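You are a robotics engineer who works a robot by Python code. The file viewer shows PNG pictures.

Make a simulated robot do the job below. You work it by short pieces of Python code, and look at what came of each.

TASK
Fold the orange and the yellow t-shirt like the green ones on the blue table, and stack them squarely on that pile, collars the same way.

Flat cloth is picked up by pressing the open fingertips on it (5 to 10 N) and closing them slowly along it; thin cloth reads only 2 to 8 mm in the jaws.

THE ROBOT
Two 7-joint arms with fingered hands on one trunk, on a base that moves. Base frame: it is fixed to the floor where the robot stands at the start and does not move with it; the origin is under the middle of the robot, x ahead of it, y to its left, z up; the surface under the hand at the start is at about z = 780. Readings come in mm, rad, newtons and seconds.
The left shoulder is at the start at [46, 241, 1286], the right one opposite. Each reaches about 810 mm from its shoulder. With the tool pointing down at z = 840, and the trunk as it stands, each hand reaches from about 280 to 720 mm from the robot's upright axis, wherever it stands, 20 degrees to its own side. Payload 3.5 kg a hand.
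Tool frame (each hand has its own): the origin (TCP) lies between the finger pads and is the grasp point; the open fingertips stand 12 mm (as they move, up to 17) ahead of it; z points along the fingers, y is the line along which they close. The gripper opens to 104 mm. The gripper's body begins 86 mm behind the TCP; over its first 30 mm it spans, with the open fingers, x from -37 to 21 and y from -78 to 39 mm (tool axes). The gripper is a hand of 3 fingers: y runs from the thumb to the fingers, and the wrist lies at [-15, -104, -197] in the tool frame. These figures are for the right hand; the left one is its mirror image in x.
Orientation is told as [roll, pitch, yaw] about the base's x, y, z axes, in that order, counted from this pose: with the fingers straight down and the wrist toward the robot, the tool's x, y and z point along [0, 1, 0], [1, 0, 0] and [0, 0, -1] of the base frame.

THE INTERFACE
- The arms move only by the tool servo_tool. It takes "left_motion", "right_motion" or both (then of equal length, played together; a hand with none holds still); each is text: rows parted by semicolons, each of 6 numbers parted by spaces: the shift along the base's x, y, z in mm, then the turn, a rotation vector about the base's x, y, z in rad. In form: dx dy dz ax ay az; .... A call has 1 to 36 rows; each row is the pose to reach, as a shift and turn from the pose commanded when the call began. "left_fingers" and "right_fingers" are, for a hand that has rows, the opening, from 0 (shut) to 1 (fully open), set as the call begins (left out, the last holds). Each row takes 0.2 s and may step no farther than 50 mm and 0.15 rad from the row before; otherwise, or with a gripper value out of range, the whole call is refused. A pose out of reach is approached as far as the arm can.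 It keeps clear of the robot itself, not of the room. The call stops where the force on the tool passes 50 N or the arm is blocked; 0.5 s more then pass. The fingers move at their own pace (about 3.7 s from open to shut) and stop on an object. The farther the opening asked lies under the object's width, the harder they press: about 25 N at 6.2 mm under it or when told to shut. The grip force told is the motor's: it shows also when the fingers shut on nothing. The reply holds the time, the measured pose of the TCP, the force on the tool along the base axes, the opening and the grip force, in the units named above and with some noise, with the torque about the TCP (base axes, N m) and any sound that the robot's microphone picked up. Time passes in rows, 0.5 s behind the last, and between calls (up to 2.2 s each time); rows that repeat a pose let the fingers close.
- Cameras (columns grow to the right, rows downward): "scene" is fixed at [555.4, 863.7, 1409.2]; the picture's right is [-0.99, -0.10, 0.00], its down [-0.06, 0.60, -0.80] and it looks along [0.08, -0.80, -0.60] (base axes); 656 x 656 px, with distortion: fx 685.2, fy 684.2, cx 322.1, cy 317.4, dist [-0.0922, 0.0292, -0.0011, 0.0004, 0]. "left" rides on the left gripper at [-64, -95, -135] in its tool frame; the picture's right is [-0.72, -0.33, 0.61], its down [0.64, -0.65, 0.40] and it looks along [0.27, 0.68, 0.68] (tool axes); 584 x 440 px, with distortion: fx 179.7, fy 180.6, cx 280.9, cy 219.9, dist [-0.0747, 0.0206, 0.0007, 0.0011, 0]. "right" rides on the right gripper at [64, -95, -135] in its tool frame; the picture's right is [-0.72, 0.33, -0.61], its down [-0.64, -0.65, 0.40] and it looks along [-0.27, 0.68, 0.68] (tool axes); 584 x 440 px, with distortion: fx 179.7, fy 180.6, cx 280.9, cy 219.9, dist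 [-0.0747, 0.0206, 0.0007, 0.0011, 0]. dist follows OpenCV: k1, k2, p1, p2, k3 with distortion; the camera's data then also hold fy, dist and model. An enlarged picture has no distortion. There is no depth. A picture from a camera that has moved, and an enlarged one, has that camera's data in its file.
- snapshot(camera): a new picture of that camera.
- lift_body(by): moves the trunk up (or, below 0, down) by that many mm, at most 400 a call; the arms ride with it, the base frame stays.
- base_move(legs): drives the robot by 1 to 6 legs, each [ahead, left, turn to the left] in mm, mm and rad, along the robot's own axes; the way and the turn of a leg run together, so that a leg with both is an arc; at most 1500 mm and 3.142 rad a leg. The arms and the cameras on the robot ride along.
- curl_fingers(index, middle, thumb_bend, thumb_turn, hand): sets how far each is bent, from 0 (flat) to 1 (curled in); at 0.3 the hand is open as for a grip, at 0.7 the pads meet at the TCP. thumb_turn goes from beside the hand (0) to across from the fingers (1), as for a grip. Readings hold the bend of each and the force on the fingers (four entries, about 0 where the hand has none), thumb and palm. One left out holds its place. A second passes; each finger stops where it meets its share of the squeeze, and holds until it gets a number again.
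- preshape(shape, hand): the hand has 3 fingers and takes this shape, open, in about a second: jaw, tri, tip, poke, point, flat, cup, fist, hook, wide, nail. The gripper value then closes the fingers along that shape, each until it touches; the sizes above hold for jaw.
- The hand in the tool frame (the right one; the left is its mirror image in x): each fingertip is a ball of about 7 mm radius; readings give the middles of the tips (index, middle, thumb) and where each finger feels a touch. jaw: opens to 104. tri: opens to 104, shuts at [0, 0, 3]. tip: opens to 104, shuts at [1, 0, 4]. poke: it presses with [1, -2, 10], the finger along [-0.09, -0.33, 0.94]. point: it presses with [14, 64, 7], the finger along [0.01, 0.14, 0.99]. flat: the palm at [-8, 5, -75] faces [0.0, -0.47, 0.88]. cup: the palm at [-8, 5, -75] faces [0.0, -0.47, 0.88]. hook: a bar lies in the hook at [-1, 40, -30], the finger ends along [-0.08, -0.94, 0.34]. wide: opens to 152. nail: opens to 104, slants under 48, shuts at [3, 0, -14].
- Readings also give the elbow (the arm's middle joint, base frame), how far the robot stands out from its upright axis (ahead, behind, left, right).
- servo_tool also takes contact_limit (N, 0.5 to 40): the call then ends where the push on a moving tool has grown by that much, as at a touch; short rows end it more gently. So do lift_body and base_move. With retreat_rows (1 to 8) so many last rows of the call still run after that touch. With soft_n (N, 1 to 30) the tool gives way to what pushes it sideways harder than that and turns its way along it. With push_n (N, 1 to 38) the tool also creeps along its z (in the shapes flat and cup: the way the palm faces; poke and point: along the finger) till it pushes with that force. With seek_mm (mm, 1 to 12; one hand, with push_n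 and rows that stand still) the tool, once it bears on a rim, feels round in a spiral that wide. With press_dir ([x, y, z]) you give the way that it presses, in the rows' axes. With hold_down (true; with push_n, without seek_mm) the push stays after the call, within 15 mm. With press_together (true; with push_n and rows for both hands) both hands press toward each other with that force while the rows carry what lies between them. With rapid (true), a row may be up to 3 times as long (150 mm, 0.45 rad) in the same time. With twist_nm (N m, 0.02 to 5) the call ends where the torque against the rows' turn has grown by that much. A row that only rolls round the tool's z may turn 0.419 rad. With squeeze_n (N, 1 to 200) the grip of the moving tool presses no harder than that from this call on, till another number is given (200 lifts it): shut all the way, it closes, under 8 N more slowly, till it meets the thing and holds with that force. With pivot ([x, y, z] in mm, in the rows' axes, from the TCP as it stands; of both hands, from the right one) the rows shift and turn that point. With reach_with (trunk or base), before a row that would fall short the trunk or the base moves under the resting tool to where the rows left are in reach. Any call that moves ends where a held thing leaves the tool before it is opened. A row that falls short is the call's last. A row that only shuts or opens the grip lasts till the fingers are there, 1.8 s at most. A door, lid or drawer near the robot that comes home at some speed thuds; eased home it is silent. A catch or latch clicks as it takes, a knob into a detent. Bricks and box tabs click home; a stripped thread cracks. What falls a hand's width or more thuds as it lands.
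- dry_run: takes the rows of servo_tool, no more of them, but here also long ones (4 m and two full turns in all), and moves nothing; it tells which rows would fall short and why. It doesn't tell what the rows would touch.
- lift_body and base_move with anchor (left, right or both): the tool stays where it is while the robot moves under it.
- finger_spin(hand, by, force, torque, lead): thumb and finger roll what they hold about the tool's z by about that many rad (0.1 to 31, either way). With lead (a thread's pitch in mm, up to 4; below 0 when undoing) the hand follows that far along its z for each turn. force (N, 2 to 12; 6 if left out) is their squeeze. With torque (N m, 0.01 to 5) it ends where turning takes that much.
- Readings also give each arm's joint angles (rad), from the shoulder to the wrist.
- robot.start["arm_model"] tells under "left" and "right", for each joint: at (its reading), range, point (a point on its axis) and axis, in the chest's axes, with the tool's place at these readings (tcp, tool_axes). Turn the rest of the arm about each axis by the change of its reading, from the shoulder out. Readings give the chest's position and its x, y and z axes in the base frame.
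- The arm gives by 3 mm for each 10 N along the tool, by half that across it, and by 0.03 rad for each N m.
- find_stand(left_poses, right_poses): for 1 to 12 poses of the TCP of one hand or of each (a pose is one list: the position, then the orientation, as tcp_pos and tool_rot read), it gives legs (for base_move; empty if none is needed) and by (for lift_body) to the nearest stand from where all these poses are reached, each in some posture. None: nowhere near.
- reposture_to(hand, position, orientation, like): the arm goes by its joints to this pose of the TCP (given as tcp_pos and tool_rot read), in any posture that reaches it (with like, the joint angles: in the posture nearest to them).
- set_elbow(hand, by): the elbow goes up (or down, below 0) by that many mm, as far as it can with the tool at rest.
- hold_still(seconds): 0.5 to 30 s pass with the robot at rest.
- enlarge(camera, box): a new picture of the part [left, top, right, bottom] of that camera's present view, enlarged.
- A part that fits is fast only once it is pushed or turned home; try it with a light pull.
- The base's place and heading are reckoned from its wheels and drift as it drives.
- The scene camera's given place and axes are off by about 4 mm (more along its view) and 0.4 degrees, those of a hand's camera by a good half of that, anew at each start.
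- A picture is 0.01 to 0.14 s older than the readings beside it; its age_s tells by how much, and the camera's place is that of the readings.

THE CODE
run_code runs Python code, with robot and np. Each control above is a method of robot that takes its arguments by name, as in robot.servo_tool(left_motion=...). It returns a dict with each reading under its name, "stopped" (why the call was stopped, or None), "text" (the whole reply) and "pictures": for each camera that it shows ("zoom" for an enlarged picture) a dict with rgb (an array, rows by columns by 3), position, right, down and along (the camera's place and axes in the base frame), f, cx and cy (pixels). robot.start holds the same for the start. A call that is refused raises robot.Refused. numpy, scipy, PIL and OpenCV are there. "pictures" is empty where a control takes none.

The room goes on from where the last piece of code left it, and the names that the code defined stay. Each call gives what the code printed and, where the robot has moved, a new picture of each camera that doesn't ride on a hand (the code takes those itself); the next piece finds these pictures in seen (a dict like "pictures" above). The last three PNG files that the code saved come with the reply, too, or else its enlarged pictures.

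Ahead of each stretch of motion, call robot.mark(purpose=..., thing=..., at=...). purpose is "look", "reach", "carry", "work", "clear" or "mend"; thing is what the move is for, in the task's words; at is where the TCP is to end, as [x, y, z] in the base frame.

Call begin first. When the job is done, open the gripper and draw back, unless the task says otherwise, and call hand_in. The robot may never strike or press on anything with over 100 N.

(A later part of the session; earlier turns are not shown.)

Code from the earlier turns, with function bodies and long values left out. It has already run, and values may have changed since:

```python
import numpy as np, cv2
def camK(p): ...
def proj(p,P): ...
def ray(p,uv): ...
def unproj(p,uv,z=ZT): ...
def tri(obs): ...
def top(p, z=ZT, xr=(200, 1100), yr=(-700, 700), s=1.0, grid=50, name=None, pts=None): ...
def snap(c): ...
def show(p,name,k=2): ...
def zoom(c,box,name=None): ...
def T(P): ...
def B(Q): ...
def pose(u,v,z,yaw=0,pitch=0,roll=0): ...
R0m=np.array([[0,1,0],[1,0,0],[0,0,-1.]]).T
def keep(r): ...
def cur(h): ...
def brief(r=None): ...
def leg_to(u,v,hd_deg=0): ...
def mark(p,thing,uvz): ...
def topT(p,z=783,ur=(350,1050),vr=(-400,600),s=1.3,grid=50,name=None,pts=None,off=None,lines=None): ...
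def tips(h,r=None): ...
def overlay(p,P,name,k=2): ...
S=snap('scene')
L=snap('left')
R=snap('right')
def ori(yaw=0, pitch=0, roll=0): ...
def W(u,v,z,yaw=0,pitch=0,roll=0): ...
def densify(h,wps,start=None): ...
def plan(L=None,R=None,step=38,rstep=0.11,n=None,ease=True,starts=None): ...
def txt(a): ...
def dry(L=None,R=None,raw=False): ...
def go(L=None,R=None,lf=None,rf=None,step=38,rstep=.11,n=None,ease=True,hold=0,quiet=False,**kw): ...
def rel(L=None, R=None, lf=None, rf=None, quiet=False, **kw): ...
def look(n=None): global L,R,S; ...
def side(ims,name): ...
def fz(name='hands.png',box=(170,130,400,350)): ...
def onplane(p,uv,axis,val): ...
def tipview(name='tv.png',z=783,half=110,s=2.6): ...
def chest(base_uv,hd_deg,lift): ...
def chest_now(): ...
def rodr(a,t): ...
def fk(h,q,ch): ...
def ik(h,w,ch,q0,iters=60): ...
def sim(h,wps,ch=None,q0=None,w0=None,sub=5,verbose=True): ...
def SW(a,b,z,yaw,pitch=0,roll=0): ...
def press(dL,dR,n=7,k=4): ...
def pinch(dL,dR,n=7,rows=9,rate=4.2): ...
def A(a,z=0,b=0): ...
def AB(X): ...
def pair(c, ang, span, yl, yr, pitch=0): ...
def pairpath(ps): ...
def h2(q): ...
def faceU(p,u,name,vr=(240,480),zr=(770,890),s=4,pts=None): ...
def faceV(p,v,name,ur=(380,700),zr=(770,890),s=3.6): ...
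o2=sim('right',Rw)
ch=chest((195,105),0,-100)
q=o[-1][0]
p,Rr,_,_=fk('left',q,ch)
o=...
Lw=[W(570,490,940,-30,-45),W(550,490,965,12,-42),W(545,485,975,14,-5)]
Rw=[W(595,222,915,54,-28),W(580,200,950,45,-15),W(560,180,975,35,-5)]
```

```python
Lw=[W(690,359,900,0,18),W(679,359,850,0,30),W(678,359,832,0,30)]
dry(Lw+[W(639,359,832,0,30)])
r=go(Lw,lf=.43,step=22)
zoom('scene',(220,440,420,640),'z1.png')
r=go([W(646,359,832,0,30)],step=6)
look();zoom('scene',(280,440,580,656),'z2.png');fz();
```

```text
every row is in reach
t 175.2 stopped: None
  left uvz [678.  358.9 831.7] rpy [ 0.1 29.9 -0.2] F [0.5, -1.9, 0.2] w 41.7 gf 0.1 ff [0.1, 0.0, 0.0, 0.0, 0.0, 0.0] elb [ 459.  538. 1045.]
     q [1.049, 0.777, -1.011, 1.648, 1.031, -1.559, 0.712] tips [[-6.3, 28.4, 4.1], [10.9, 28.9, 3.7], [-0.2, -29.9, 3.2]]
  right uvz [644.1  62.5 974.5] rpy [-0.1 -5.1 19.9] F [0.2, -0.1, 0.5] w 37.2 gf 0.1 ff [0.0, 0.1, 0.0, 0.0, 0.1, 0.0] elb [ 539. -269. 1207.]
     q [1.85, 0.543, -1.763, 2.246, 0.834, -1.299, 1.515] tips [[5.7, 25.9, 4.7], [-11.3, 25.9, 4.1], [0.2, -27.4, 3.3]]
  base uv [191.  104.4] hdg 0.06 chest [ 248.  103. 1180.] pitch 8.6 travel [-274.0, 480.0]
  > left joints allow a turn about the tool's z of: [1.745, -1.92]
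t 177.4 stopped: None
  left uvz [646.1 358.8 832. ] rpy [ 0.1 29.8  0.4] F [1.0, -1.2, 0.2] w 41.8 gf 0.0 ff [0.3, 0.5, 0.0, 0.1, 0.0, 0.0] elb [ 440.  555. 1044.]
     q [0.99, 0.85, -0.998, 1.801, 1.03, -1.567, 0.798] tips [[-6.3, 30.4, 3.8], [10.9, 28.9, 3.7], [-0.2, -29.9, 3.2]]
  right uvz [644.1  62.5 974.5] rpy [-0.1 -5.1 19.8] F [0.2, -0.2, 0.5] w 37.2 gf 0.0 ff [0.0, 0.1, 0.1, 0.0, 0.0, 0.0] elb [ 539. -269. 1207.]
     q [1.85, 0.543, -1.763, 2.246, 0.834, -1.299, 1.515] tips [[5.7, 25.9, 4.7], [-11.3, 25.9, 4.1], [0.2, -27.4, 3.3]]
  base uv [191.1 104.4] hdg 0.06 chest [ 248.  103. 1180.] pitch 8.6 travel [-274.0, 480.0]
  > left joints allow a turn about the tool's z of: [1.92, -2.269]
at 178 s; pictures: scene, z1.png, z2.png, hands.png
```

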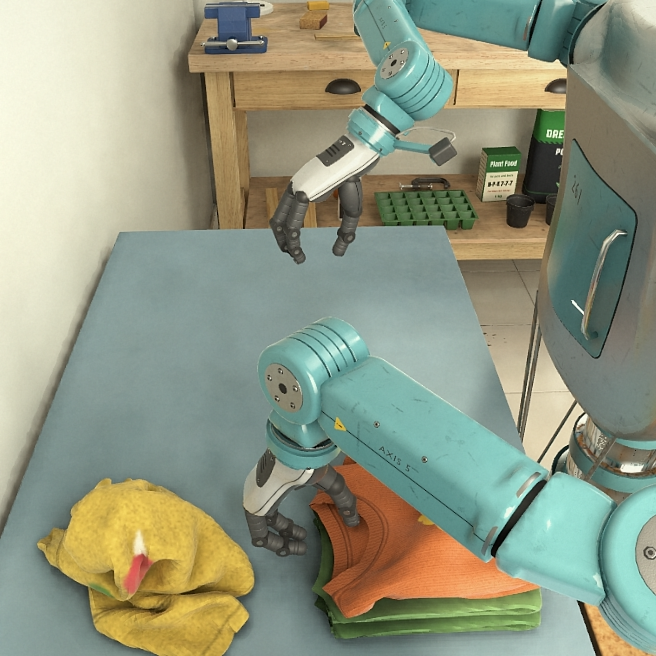

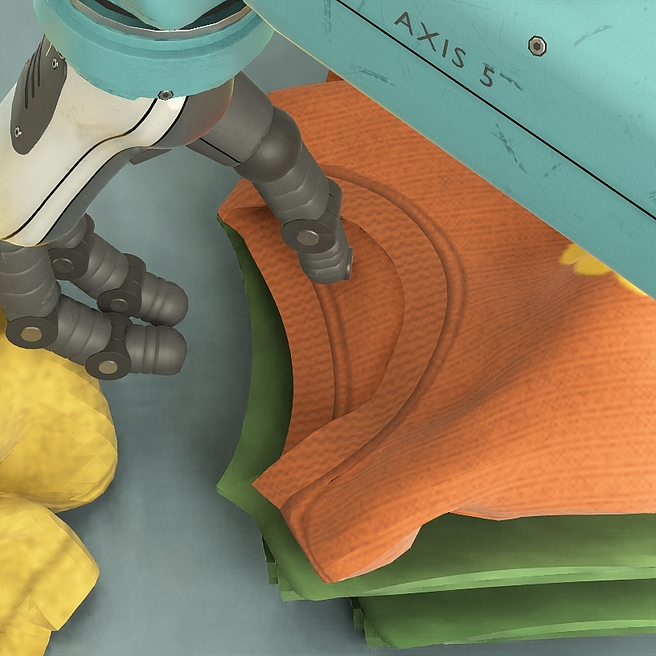

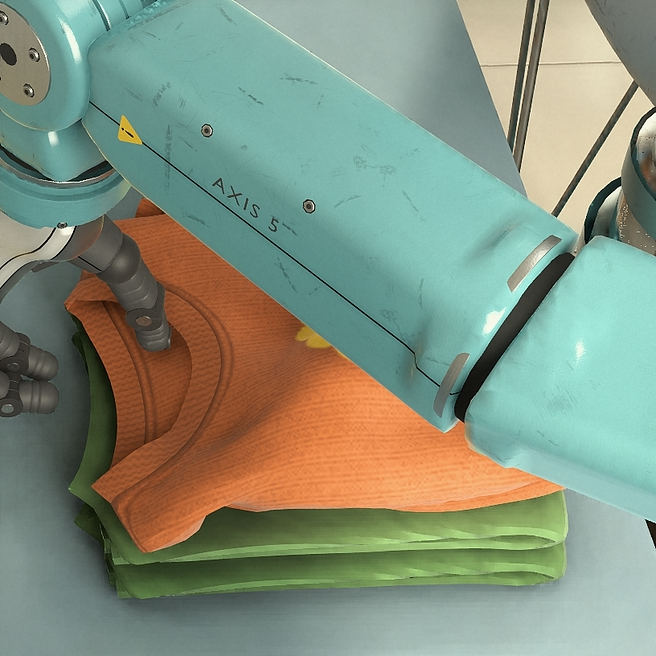

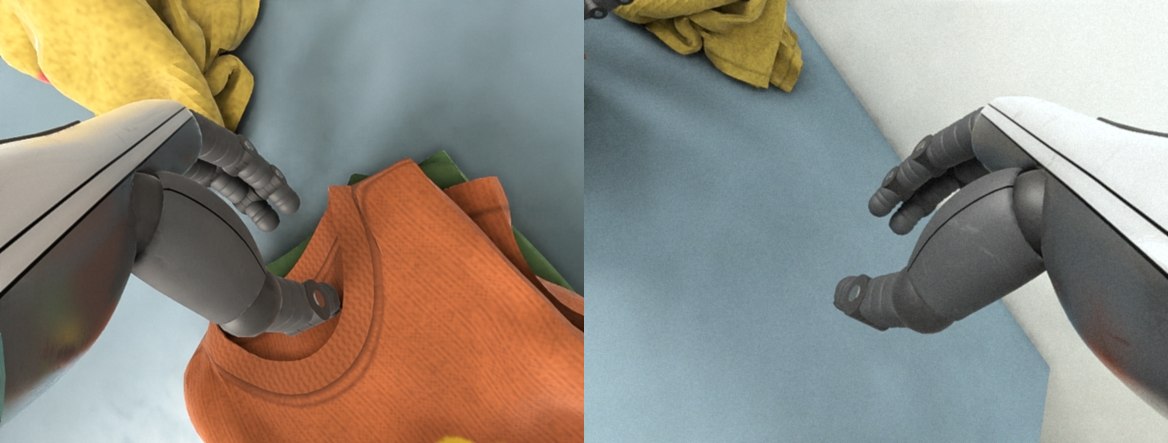

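```python
Zr=zoom('right',(215,85,335,175),'z1.png');Zl=zoom('left',(200,60,340,200),'z2.png');show(R,'a.png')
```

```text
at 181 s; pictures: z1.png, z2.png, a.png
```

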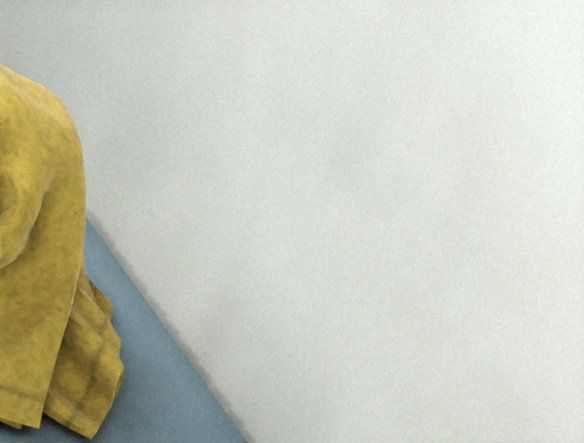

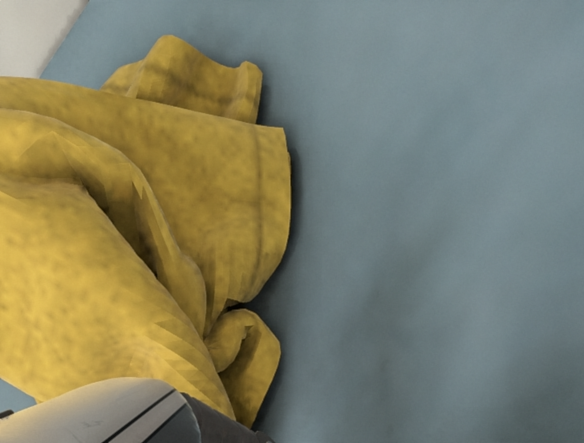

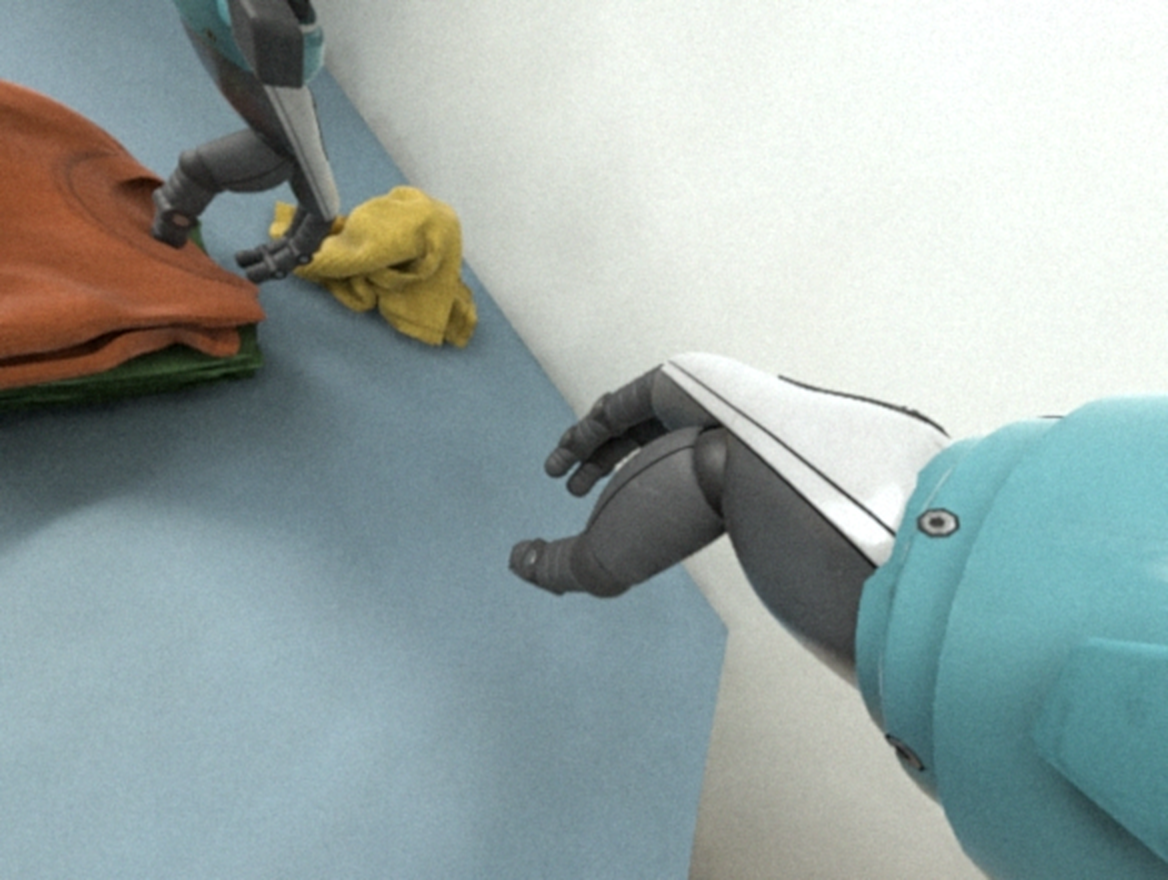

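```python
Zr=zoom('right',(165,110,255,180),'z1.png');Zl=zoom('left',(215,60,305,150),'z2.png')
```

```text
at 183 s; pictures: z1.png, z2.png
```

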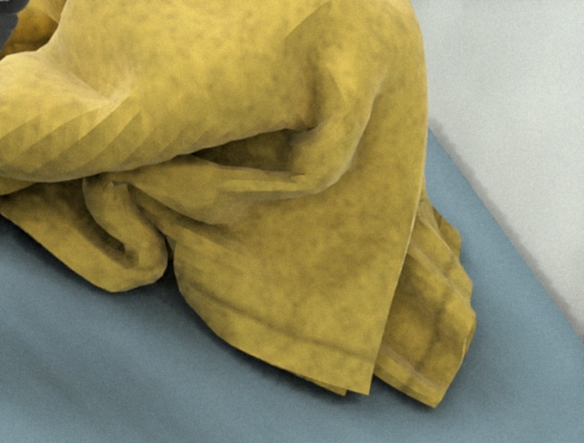

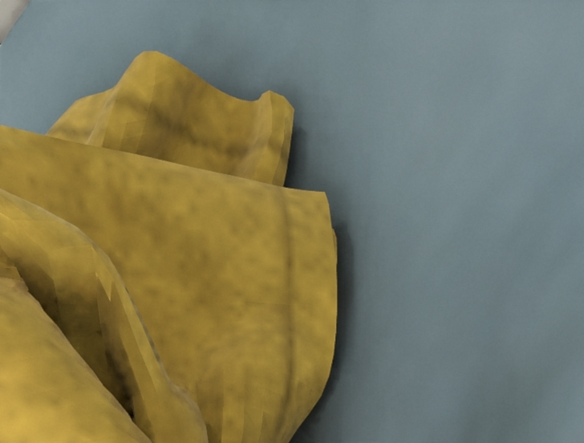

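```python
for k,(a,b) in {'H1':((370,393),(326,192)),'hemline_at_seam':((372,362),(284,189)),'cuffcorner':((435,407),(290,100))}.items():
    X,e=tri([(Zr,a),(Zl,b)]);print(k,T(X).round(0),np.round(e,1))
def curve_tri(pa,A_,pb,B_):
    # points A_ in pa matched to polyline B_ in pb by least ray distance
    B_=np.array(B_,float);s=np.linspace(0,len(B_)-1,120);Bs=np.c_[np.interp(s,range(len(B_)),B_[:,0]),np.interp(s,range(len(B_)),B_[:,1])]
    for a in A_:
        res=[tri([(pa,a),(pb,b)]) for b in Bs];i=int(np.argmin([e[0] for X,e in res]));print(a,T(res[i][0]).round(0),round(res[i][1][0],1),Bs[i].round(0))
print('hem');curve_tri(Zr,[(310,380),(255,357),(210,325),(180,285)],Zl,[(326,192),(335,240),(336,330),(328,380),(295,440)])
print('seam');curve_tri(Zr,[(380,335),(395,285),(412,230),(423,185)],Zl,[(326,192),(200,168),(100,148),(0,124)])
for z in (785,795): print(z,T(unproj(Zl,[(326,192),(336,330),(295,440)],z)).round(0).tolist(),T(unproj(Zr,[(370,393),(255,357),(180,285)],z)).round(0).tolist())
```

```text
H1 [835. 268. 789.] [2.6 2.6]
hemline_at_seam [838. 277. 797.] [2.2 2.2]
cuffcorner [868. 257. 786.] [1. 1.]
hem
(310, 380) [812. 278. 792.] 0.1 [335. 250.]
(255, 357) [795. 291. 793.] 0.0 [336. 322.]
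(210, 325) [779. 301. 801.] 0.0 [329. 373.]
(180, 285) [764. 305. 818.] 0.0 [321. 394.]
seam
(380, 335) [849. 286. 803.] 0.2 [228. 173.]
(395, 285) [860. 300. 816.] 0.0 [146. 157.]
(412, 230) [872. 314. 831.] 0.1 [ 53. 137.]
(423, 185) [872. 322. 846.] 2.3 [  0. 124.]
785 [[835.0, 268.0, 785.0], [799.0, 292.0, 785.0], [784.0, 322.0, 785.0]] [[842.0, 271.0, 785.0], [802.0, 296.0, 785.0], [792.0, 331.0, 785.0]]
795 [[825.0, 269.0, 795.0], [791.0, 292.0, 795.0], [777.0, 320.0, 795.0]] [[832.0, 265.0, 795.0], [793.0, 289.0, 795.0], [784.0, 324.0, 795.0]]
at 183 s; pictures: none, as the robot has not moved
```

```python
ch=chest((175,105),20,-100)
sim('right',[W(760,225,900,50,-25),W(819,277,806,57,-35),W(825,287,796,57,-35)],ch)
mark('clear','green pile',[640,380,990])
r=go([W(657,359,836,0,30),W(662,360,880,0,24),W(640,375,985,-15,0)],step=32,quiet=True)
mark('reach','yellow t-shirt, hem corner',[825,287,796])
r=keep(robot.base_move(legs=[leg_to(175,105,20)]));brief()
Rw=[W(740,225,900,52,-25),W(800,250,835,57,-35)]
dry(None,Rw+[W(819,277,806,57,-35),W(825,287,796,57,-35)])
```

```text
right [760. 225. 900.] err 0/0.00 worst 0 q [ 1.52  0.72 -1.82  1.81  0.15 -0.6   1.44] elb [ 612. -180. 1131.] wr [ 657.   79. 1035.]
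right [819. 277. 806.] err 0/0.00 worst 0 q [ 1.02  0.42 -1.31  1.11 -0.52 -0.05  1.55] elb [ 572. -111. 1008.] wr [723. 102. 908.]
right [825. 287. 796.] err 0/0.00 worst 0 q [ 1.    0.35 -1.24  1.   -0.56  0.01  1.52] elb [566. -91. 999.] wr [729. 112. 898.]
t 187.2 stopped: None
  left uvz [503.7 511.4 985.3] rpy [-0.   0.3  5. ] F [0.4, 0.1, 0.4] w 43.5 gf 0.2 ff [0.0, 0.0, 0.1, 0.0, 0.0, 0.0] elb [ 162.  652. 1121.]
     q [1.019, 1.255, -0.763, 2.318, 1.096, -1.311, 0.714] tips [[-6.3, 30.4, 3.8], [10.5, 29.7, 3.9], [-0.2, -29.9, 3.2]]
  right uvz [615.1 219.3 974.6] rpy [-0.1 -5.1 39.9] F [0.3, -0.5, -0.3] w 37.2 gf 0.1 ff [0.0, 0.0, 0.0, 0.0, 0.1, 0.1] elb [ 630. -128. 1208.]
     q [1.85, 0.543, -1.763, 2.244, 0.834, -1.299, 1.515] tips [[5.7, 25.9, 4.7], [-11.3, 25.9, 4.1], [0.2, -27.4, 3.3]]
  base uv [179.  105.3] hdg 20.29 chest [ 229.  122. 1181.] pitch 8.5 travel [-275.0, 479.0]
every row is in reach
at 187 s; pictures: scene
```

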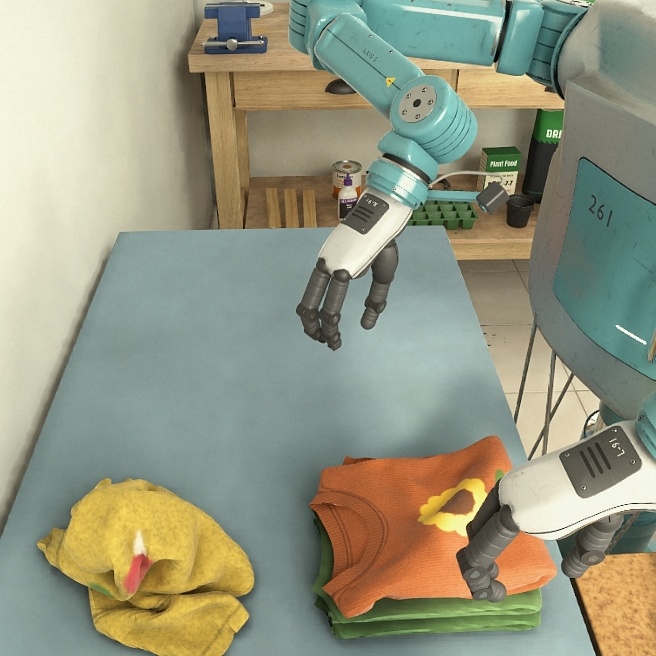

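```python
r=go(None,[W(735,222,900,52,-20),W(803,252,822,57,-28)],step=32)
look();Zr=zoom('right',(170,150,330,320),'z1.png');topT(R,z=791,name='t.png',ur=(740,920),vr=(200,380),s=4,pts=T(tips('right')))
```

```text
t 189.9 stopped: None
  left uvz [503.4 511.8 985.4] rpy [-0.   0.3  5. ] F [0.4, -0.2, -0.2] w 43.5 gf 0.0 ff [0.0, 0.0, 0.0, 0.0, 0.1, 0.1] elb [ 161.  652. 1121.]
     q [1.018, 1.255, -0.764, 2.316, 1.094, -1.309, 0.714] tips [[-6.3, 30.4, 3.8], [10.5, 29.7, 3.9], [-0.2, -29.9, 3.2]]
  right uvz [802.7 252.3 822.3] rpy [ -0.  -28.   57.1] F [0.1, 0.5, 0.1] w 37.2 gf 0.1 ff [0.0, 0.0, 0.0, 0.0, 0.0, 0.0] elb [ 604. -143. 1057.]
     q [1.258, 0.565, -1.63, 1.368, 0.01, -0.225, 1.314] tips [[5.7, 25.9, 4.7], [-11.3, 25.9, 4.1], [0.2, -27.4, 3.3]]
  base uv [178.9 105.3] hdg 20.29 chest [ 229.  122. 1181.] pitch 8.5 travel [-275.0, 479.0]
  > right joints allow a turn about the tool's z of: [2.793, -1.396]
at 190 s; pictures: scene, z1.png, t.png
```

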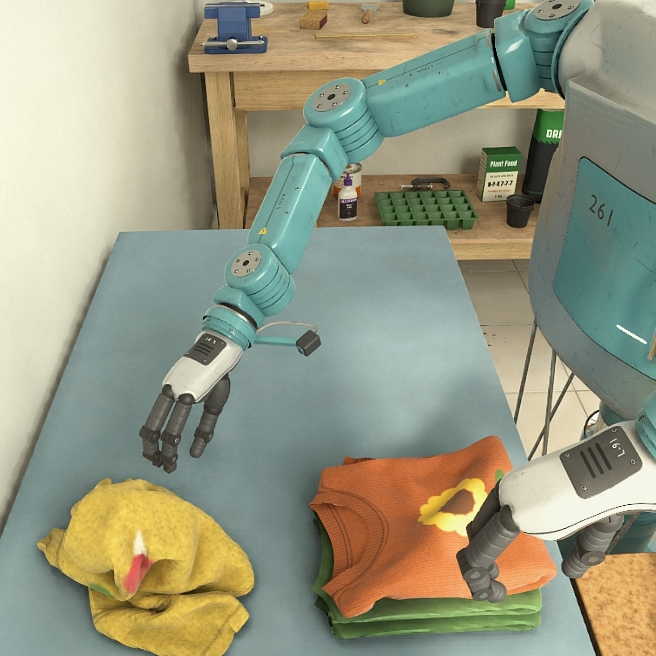

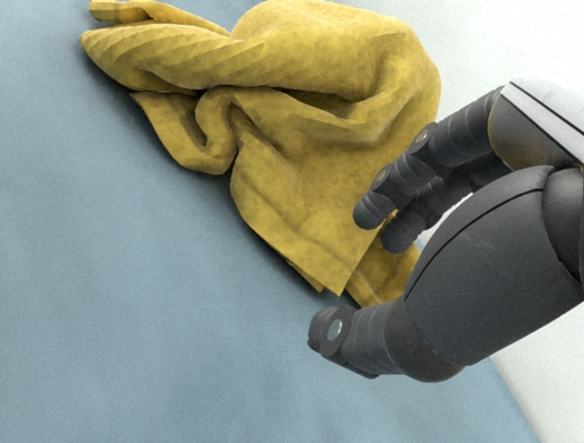

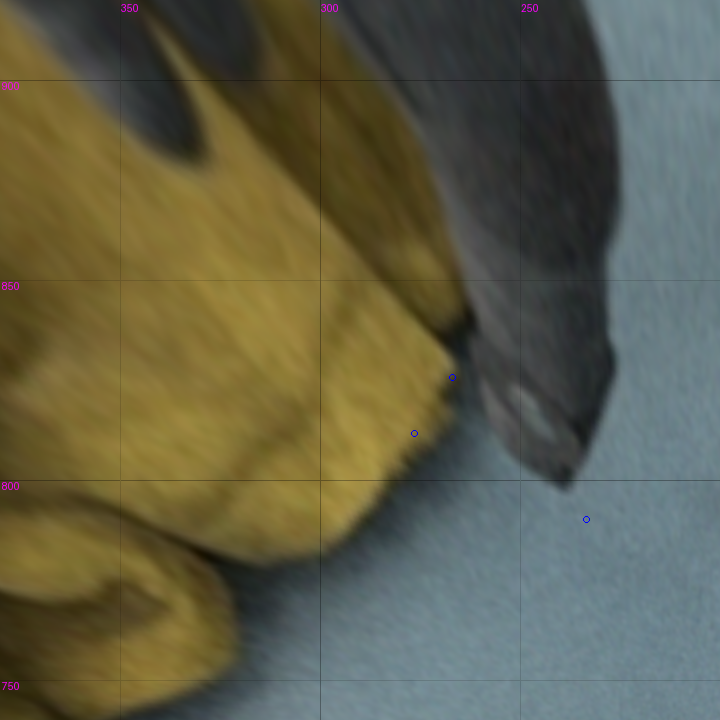

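```python
r=go(None,[W(809,263,806,57,-28),W(818,278,803.5,57,-28)],step=12,quiet=True)
rr=[np.array([8,12.5,-7.5])*min(1,(i+1.3)/7) for i in range(9)]
r=rel(None,rr,rf=0)
zoom('right',(170,150,330,320),'z1.png')
r=rel(None,[[0,-1,4],[0,-4,13],[0,-9,28],[0,-14,45],[0,-18,58],[0,-19,62]],quiet=True)
look();zoom('right',(130,130,370,370),'z2.png');zoom('scene',(20,360,280,656),'z3.png');
```

```text
t 193.6 stopped: None
  left uvz [503.3 511.9 985.3] rpy [-0.   0.3  5. ] F [0.2, -0.1, -0.1] w 43.5 gf 0.0 ff [0.1, 0.0, 0.1, 0.1, 0.0, 0.0] elb [ 161.  652. 1121.]
     q [1.018, 1.255, -0.764, 2.316, 1.094, -1.309, 0.714] tips [[-6.3, 30.4, 3.8], [10.5, 29.7, 3.9], [-0.2, -29.9, 3.2]]
  right uvz [826.  290.6 796.1] rpy [ -0. -28.  57.] F [-0.1, 0.6, 0.9] w 0.0 gf 25.2 ff [0.0, 0.0, 0.1, 0.0, 0.1, 0.0] elb [ 599.  -85. 1040.]
     q [1.229, 0.365, -1.609, 1.04, 0.005, -0.099, 1.3] tips [[7.0, 1.1, 3.3], [-10.5, -0.7, 3.7], [-1.3, -1.1, 2.4]]
  base uv [178.9 105.3] hdg 20.29 chest [ 229.  122. 1181.] pitch 8.5 travel [-275.0, 479.0]
  > right joints allow a turn about the tool's z of: [2.094, -0.698]
at 196 s; pictures: scene, z1.png, z2.png, z3.png
```

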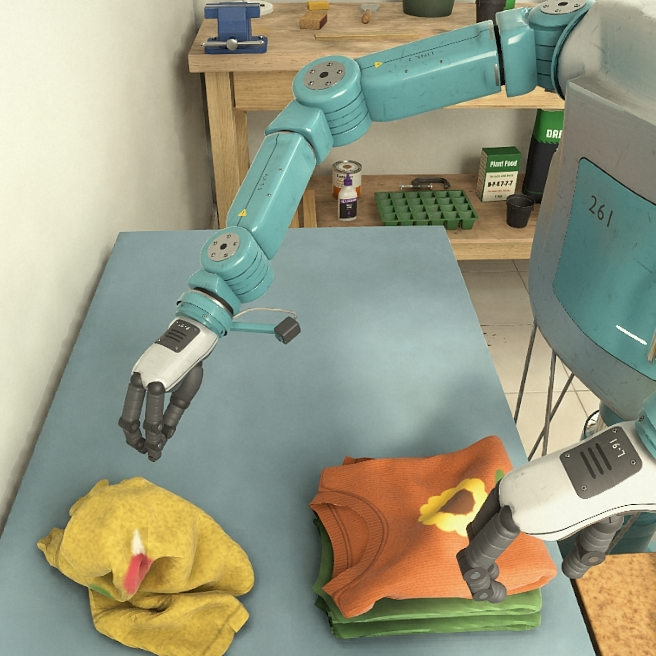

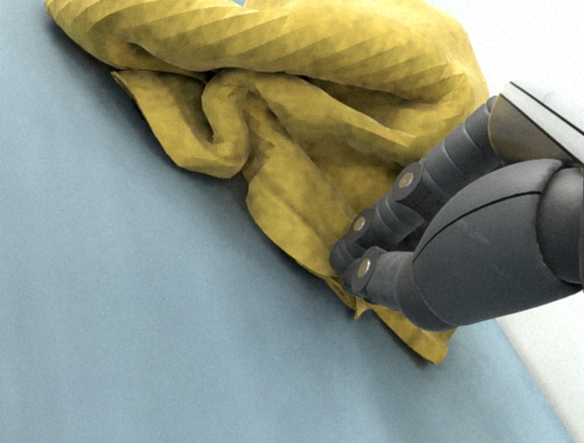

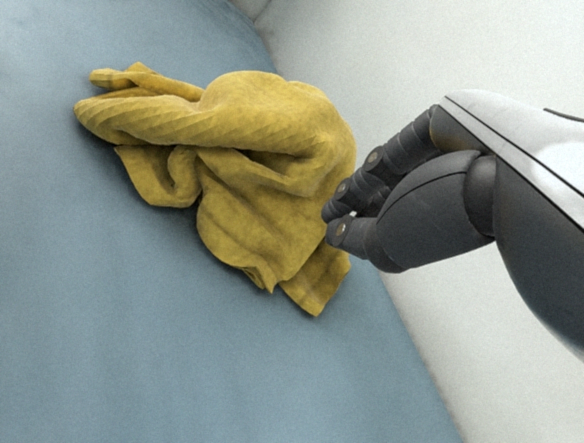

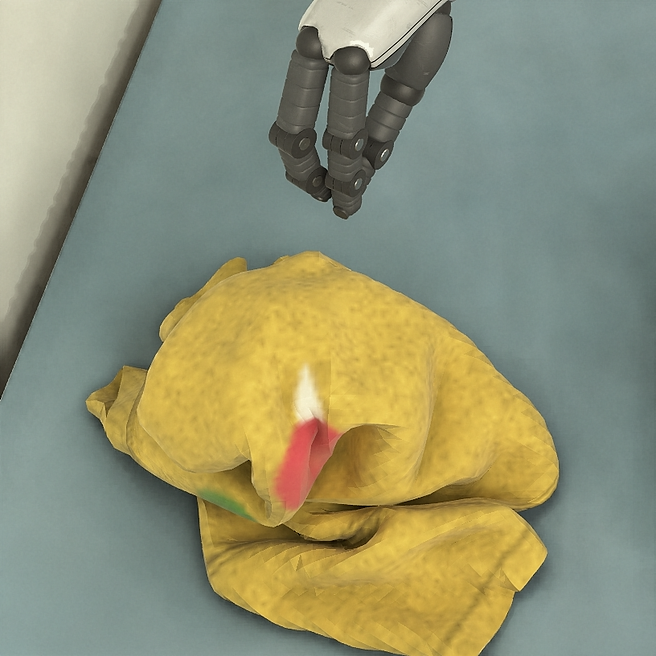

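```python
Zr=zoom('right',(200,225,310,315),'z1.png');topT(R,z=786,name='t.png',ur=(740,920),vr=(200,380),s=4)
```

```text
at 196 s; pictures: z1.png, t.png
```

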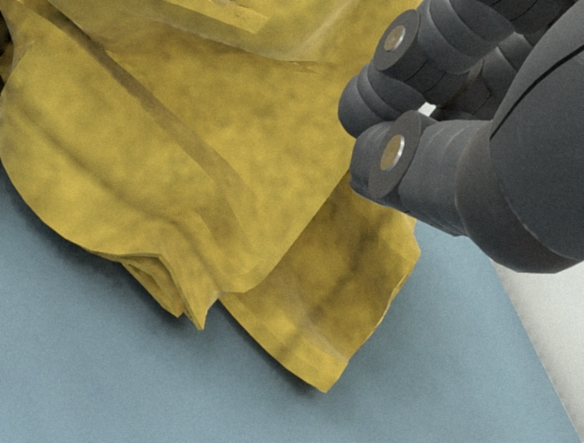

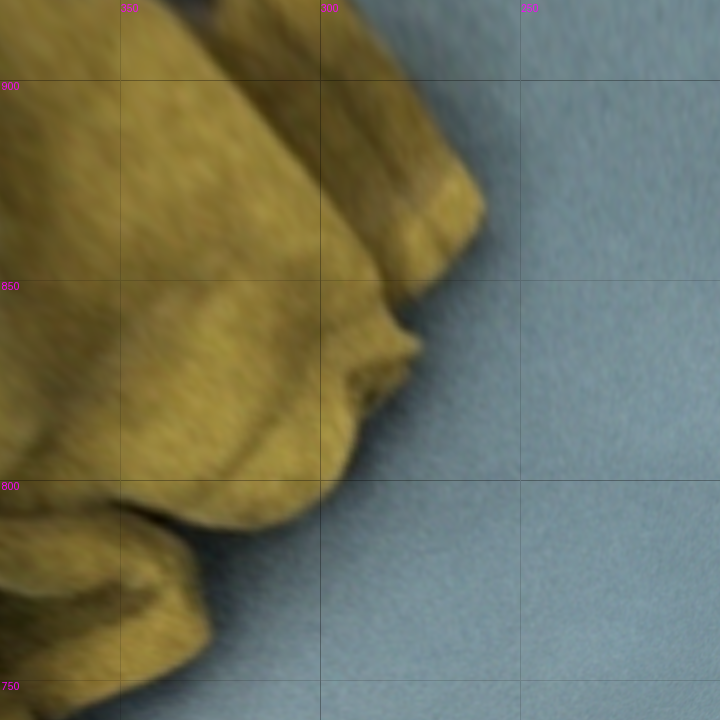

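```python
def at_tip(h,tip,P,yaw,pitch=0,roll=0):
    # pose that puts tool-frame point tip at table point P
    Rr=ori(yaw,pitch,roll);return (B(P)-Rr.as_matrix()@R0m@np.array(tip,float),Rr)
th=[0,-25,3]
mark('mend','yellow t-shirt, hem corner missed',[800,262,794])
Rw=[at_tip('r',th,[816,284,822],57,-40),at_tip('r',th,[820,290,800],57,-42),at_tip('r',th,[820,290,789.5],57,-42)]
Rw2=[at_tip('r',th,[806,268,789.3],57,-36),at_tip('r',th,[795,252,789.3],57,-20),at_tip('r',th,[787,240,789.5],57,-3)]
dry(None,Rw+Rw2)
r=go(None,Rw,rf=.33,step=9);zoom('right',(170,150,330,320),'z1.png')
r=go(None,Rw2,step=12,rstep=.08)
look();zoom('right',(170,150,330,320),'z2.png');topT(R,z=785,name='t.png',ur=(720,900),vr=(180,360),s=4,pts=T(tips('right')))
```

```text
every row is in reach
t 198.9 stopped: None
  left uvz [503.2 511.7 985.3] rpy [-0.   0.3  5. ] F [0.3, 0.3, -0.2] w 43.5 gf 0.0 ff [0.0, 0.1, 0.0, 0.0, 0.0, 0.0] elb [ 162.  652. 1121.]
     q [1.019, 1.255, -0.764, 2.318, 1.096, -1.311, 0.714] tips [[-6.3, 30.4, 3.8], [10.5, 29.7, 3.9], [-0.2, -29.9, 3.2]]
  right uvz [828.6 303.8 809.6] rpy [  0.1 -42.   56.8] F [-0.4, 0.1, 3.2] w 33.3 gf 0.1 ff [0.1, 0.0, 0.0, 0.0, 0.1, 0.1] elb [548. -79. 968.]
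     q [0.885, 0.272, -0.984, 0.988, -0.438, 0.082, 1.18] tips [[6.5, 24.0, 3.9], [-11.4, 23.8, 2.9], [0.1, -22.8, 2.7]]
  base uv [178.9 105.3] hdg 20.29 chest [ 229.  122. 1181.] pitch 8.5 travel [-275.0, 479.0]
  > right joints allow a turn about the tool's z of: [1.571, -0.873]
t 203.5 stopped: None
  left uvz [503.2 511.9 985.4] rpy [-0.   0.3  5. ] F [0.9, 0.4, -0.3] w 43.5 gf 0.1 ff [0.0, 0.0, 0.0, 0.0, 0.0, 0.0] elb [ 162.  652. 1121.]
     q [1.019, 1.255, -0.763, 2.318, 1.096, -1.311, 0.714] tips [[-6.3, 30.4, 3.8], [10.5, 29.7, 3.9], [-0.2, -29.9, 3.2]]
  right uvz [801.7 262.7 796.4] rpy [-0.1 -3.5 57.1] F [0.8, 1.5, 5.3] w 27.4 gf 6.5 ff [0.0, 0.0, 0.0, 0.0, 0.1, 0.1] elb [ 594.  -70. 1031.]
     q [1.169, 0.309, -1.216, 1.079, 0.976, -0.757, 0.086] tips [[4.4, 16.9, 2.8], [-10.9, 17.2, 2.5], [0.4, -11.1, -0.3]]
  base uv [178.9 105.3] hdg 20.29 chest [ 229.  122. 1180.] pitch 8.5 travel [-275.0, 479.0]
  > right joints allow a turn about the tool's z of: [1.571, -0.524]
at 204 s; pictures: scene, z1.png, z2.png, t.png
```

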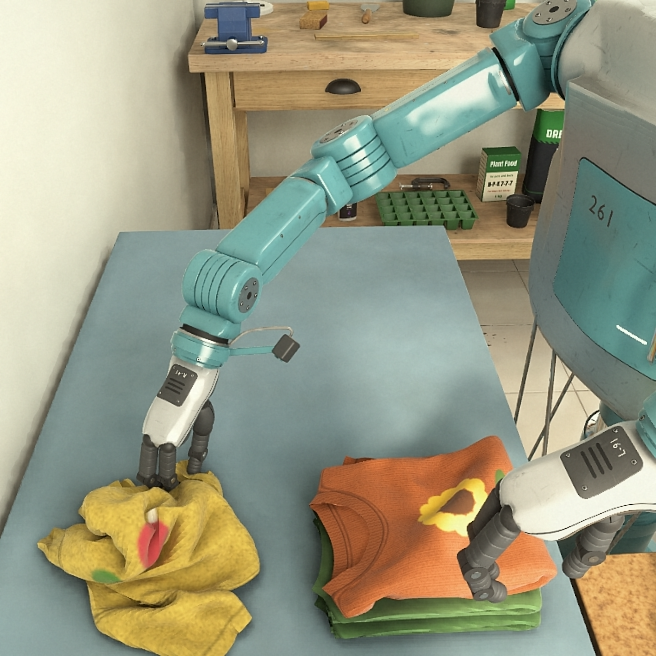

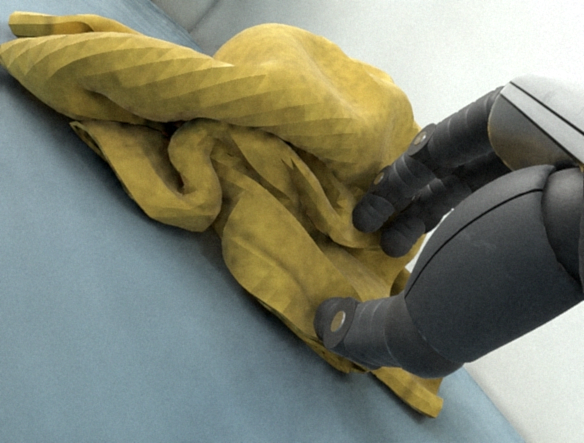

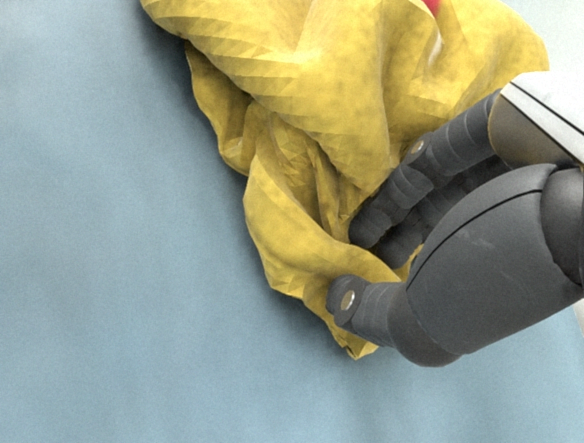

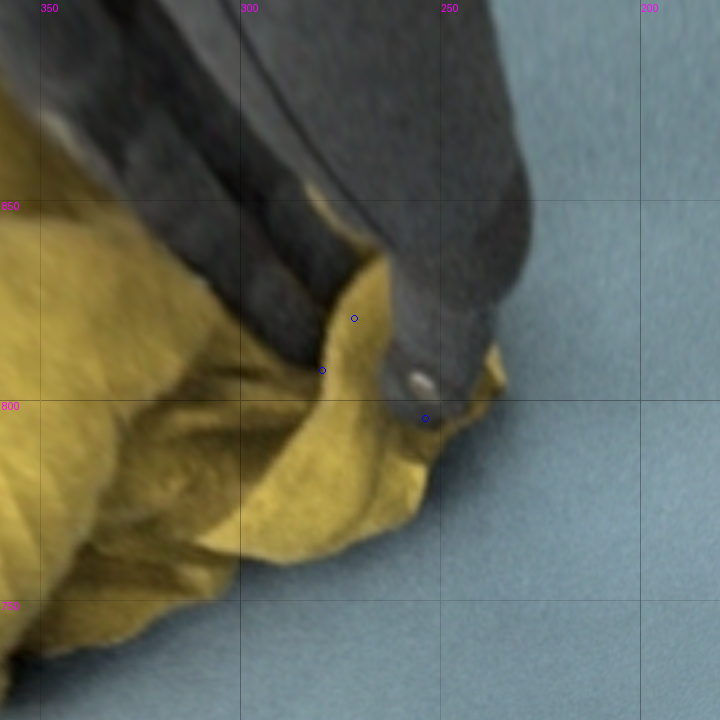

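```python
r=pinch(None,[-3,-5],n=6,rows=8)
mark('carry','yellow t-shirt, by its hem corner',[770,120,1050])
r=go(None,[W(798,255,830,57,-3),W(790,225,900,55,-3)],step=22)
look();zoom('right',(130,130,370,370),'z2.png');zoom('scene',(20,330,300,656),'z3.png');
```

```text
t 206.0 stopped: None
  left uvz [502.8 511.8 985.6] rpy [-0.   0.3  5. ] F [0.9, 0.2, -0.1] w 43.5 gf 0.1 ff [0.0, 0.0, 0.0, 0.1, 0.0, 0.0] elb [ 162.  652. 1121.]
     q [1.019, 1.255, -0.763, 2.318, 1.096, -1.311, 0.714] tips [[-6.3, 30.4, 3.8], [10.5, 29.7, 3.9], [-0.2, -29.9, 3.2]]
  right uvz [797.1 257.8 797.2] rpy [ 0.  -3.5 57.2] F [-1.1, 0.5, 6.9] w 4.9 gf 24.2 ff [0.0, 0.0, 0.0, 0.1, 0.0, 0.0] elb [ 594.  -78. 1030.]
     q [1.159, 0.333, -1.216, 1.124, 0.963, -0.766, 0.108] tips [[4.9, 8.7, 3.2], [-12.5, 7.5, 2.5], [-1.3, -4.9, -0.1]]
  base uv [178.9 105.3] hdg 20.29 chest [ 228.  122. 1180.] pitch 8.5 travel [-275.0, 479.0]
  > right joints allow a turn about the tool's z of: [1.571, -0.698]
t 208.1 stopped: None
  left uvz [503.3 512.  985.3] rpy [0.  0.4 5. ] F [0.7, 0.2, 0.2] w 43.5 gf 0.1 ff [0.0, 0.0, 0.1, 0.0, 0.1, 0.0] elb [ 162.  652. 1121.]
     q [1.019, 1.255, -0.763, 2.318, 1.096, -1.311, 0.714] tips [[-6.3, 30.4, 3.8], [10.5, 29.7, 3.9], [-0.2, -29.9, 3.2]]
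  right uvz [790.8 222.9 896.3] rpy [ 0.  -2.5 55.1] F [-0.5, 0.1, -0.3] w 3.4 gf 24.9 ff [0.1, 0.0, 0.1, 0.0, 0.1, 0.1] elb [ 610. -126. 1065.]
     q [1.258, 0.506, -1.143, 1.456, 0.981, -1.028, 0.26] tips [[3.4, 7.1, 2.3], [-12.5, 7.5, 2.5], [-2.8, -5.6, 0.8]]
  base uv [178.9 105.3] hdg 20.29 chest [ 229.  122. 1180.] pitch 8.6 travel [-275.0, 479.0]
  > right joints allow a turn about the tool's z of: [2.094, -1.047]
at 208 s; pictures: scene, z2.png, z3.png
```

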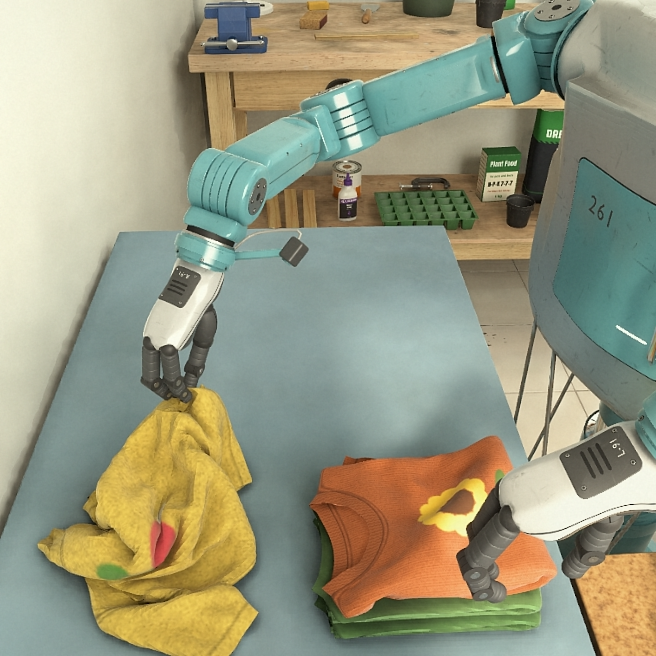

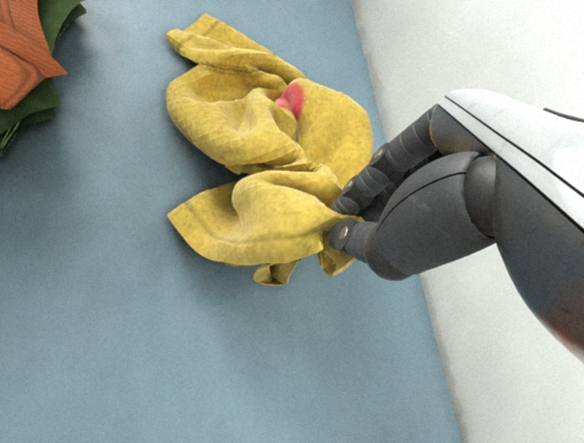

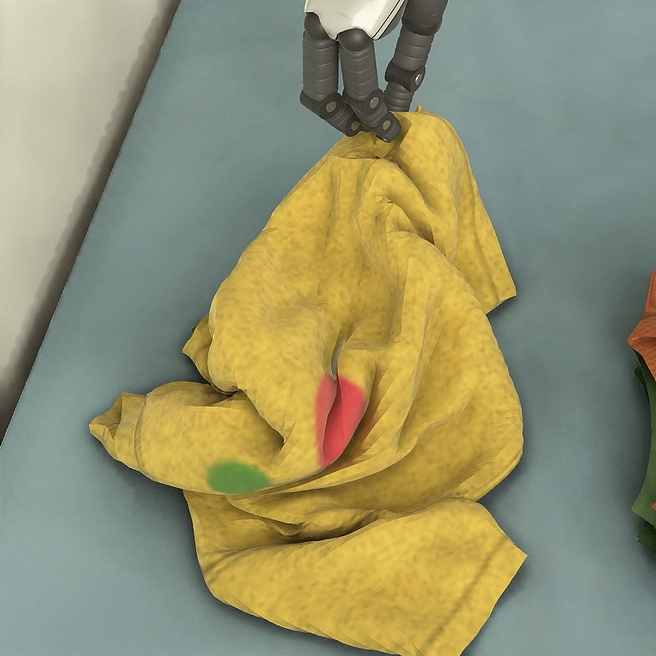

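```python
Rw=[W(785,150,1000,48,-15),W(765,105,1100,42,-35),W(745,110,1160,40,-50)]
dry(None,Rw)
r=go(None,Rw,step=36,quiet=True)
r=keep(robot.lift_body(by=150));brief()
look();show(S,'s.png');show(R,'b.png');show(L,'a.png')
```

```text
every row is in reach
t 213.7 stopped: None
  left uvz [ 504.1  511.7 1134.4] rpy [0.  0.4 5. ] F [0.0, 0.3, -0.3] w 43.5 gf 0.1 ff [0.1, 0.0, 0.0, 0.0, 0.0, 0.0] elb [ 162.  629. 1234.]
     q [0.827, 1.079, -0.611, 2.178, 1.04, -1.419, 0.59] tips [[-6.3, 30.4, 3.8], [10.5, 29.7, 3.9], [-0.2, -29.9, 3.2]]
  right uvz [ 745.4  109.9 1309.1] rpy [ -0.1 -50.1  40. ] F [-0.4, 1.2, -1.2] w 3.2 gf 25.2 ff [0.0, 0.0, 0.0, 0.1, 0.0, 0.0] elb [ 522. -261. 1195.]
     q [0.792, 0.857, -0.447, 2.264, 0.475, -0.951, 0.7] tips [[2.6, 6.9, 2.9], [-12.5, 7.5, 2.5], [-2.8, -5.6, 0.8]]
  base uv [178.9 105.4] hdg 20.29 chest [ 196.  110. 1330.] pitch 2.9 travel [-425.0, 329.0]
at 214 s; pictures: scene, s.png, b.png, a.png
```

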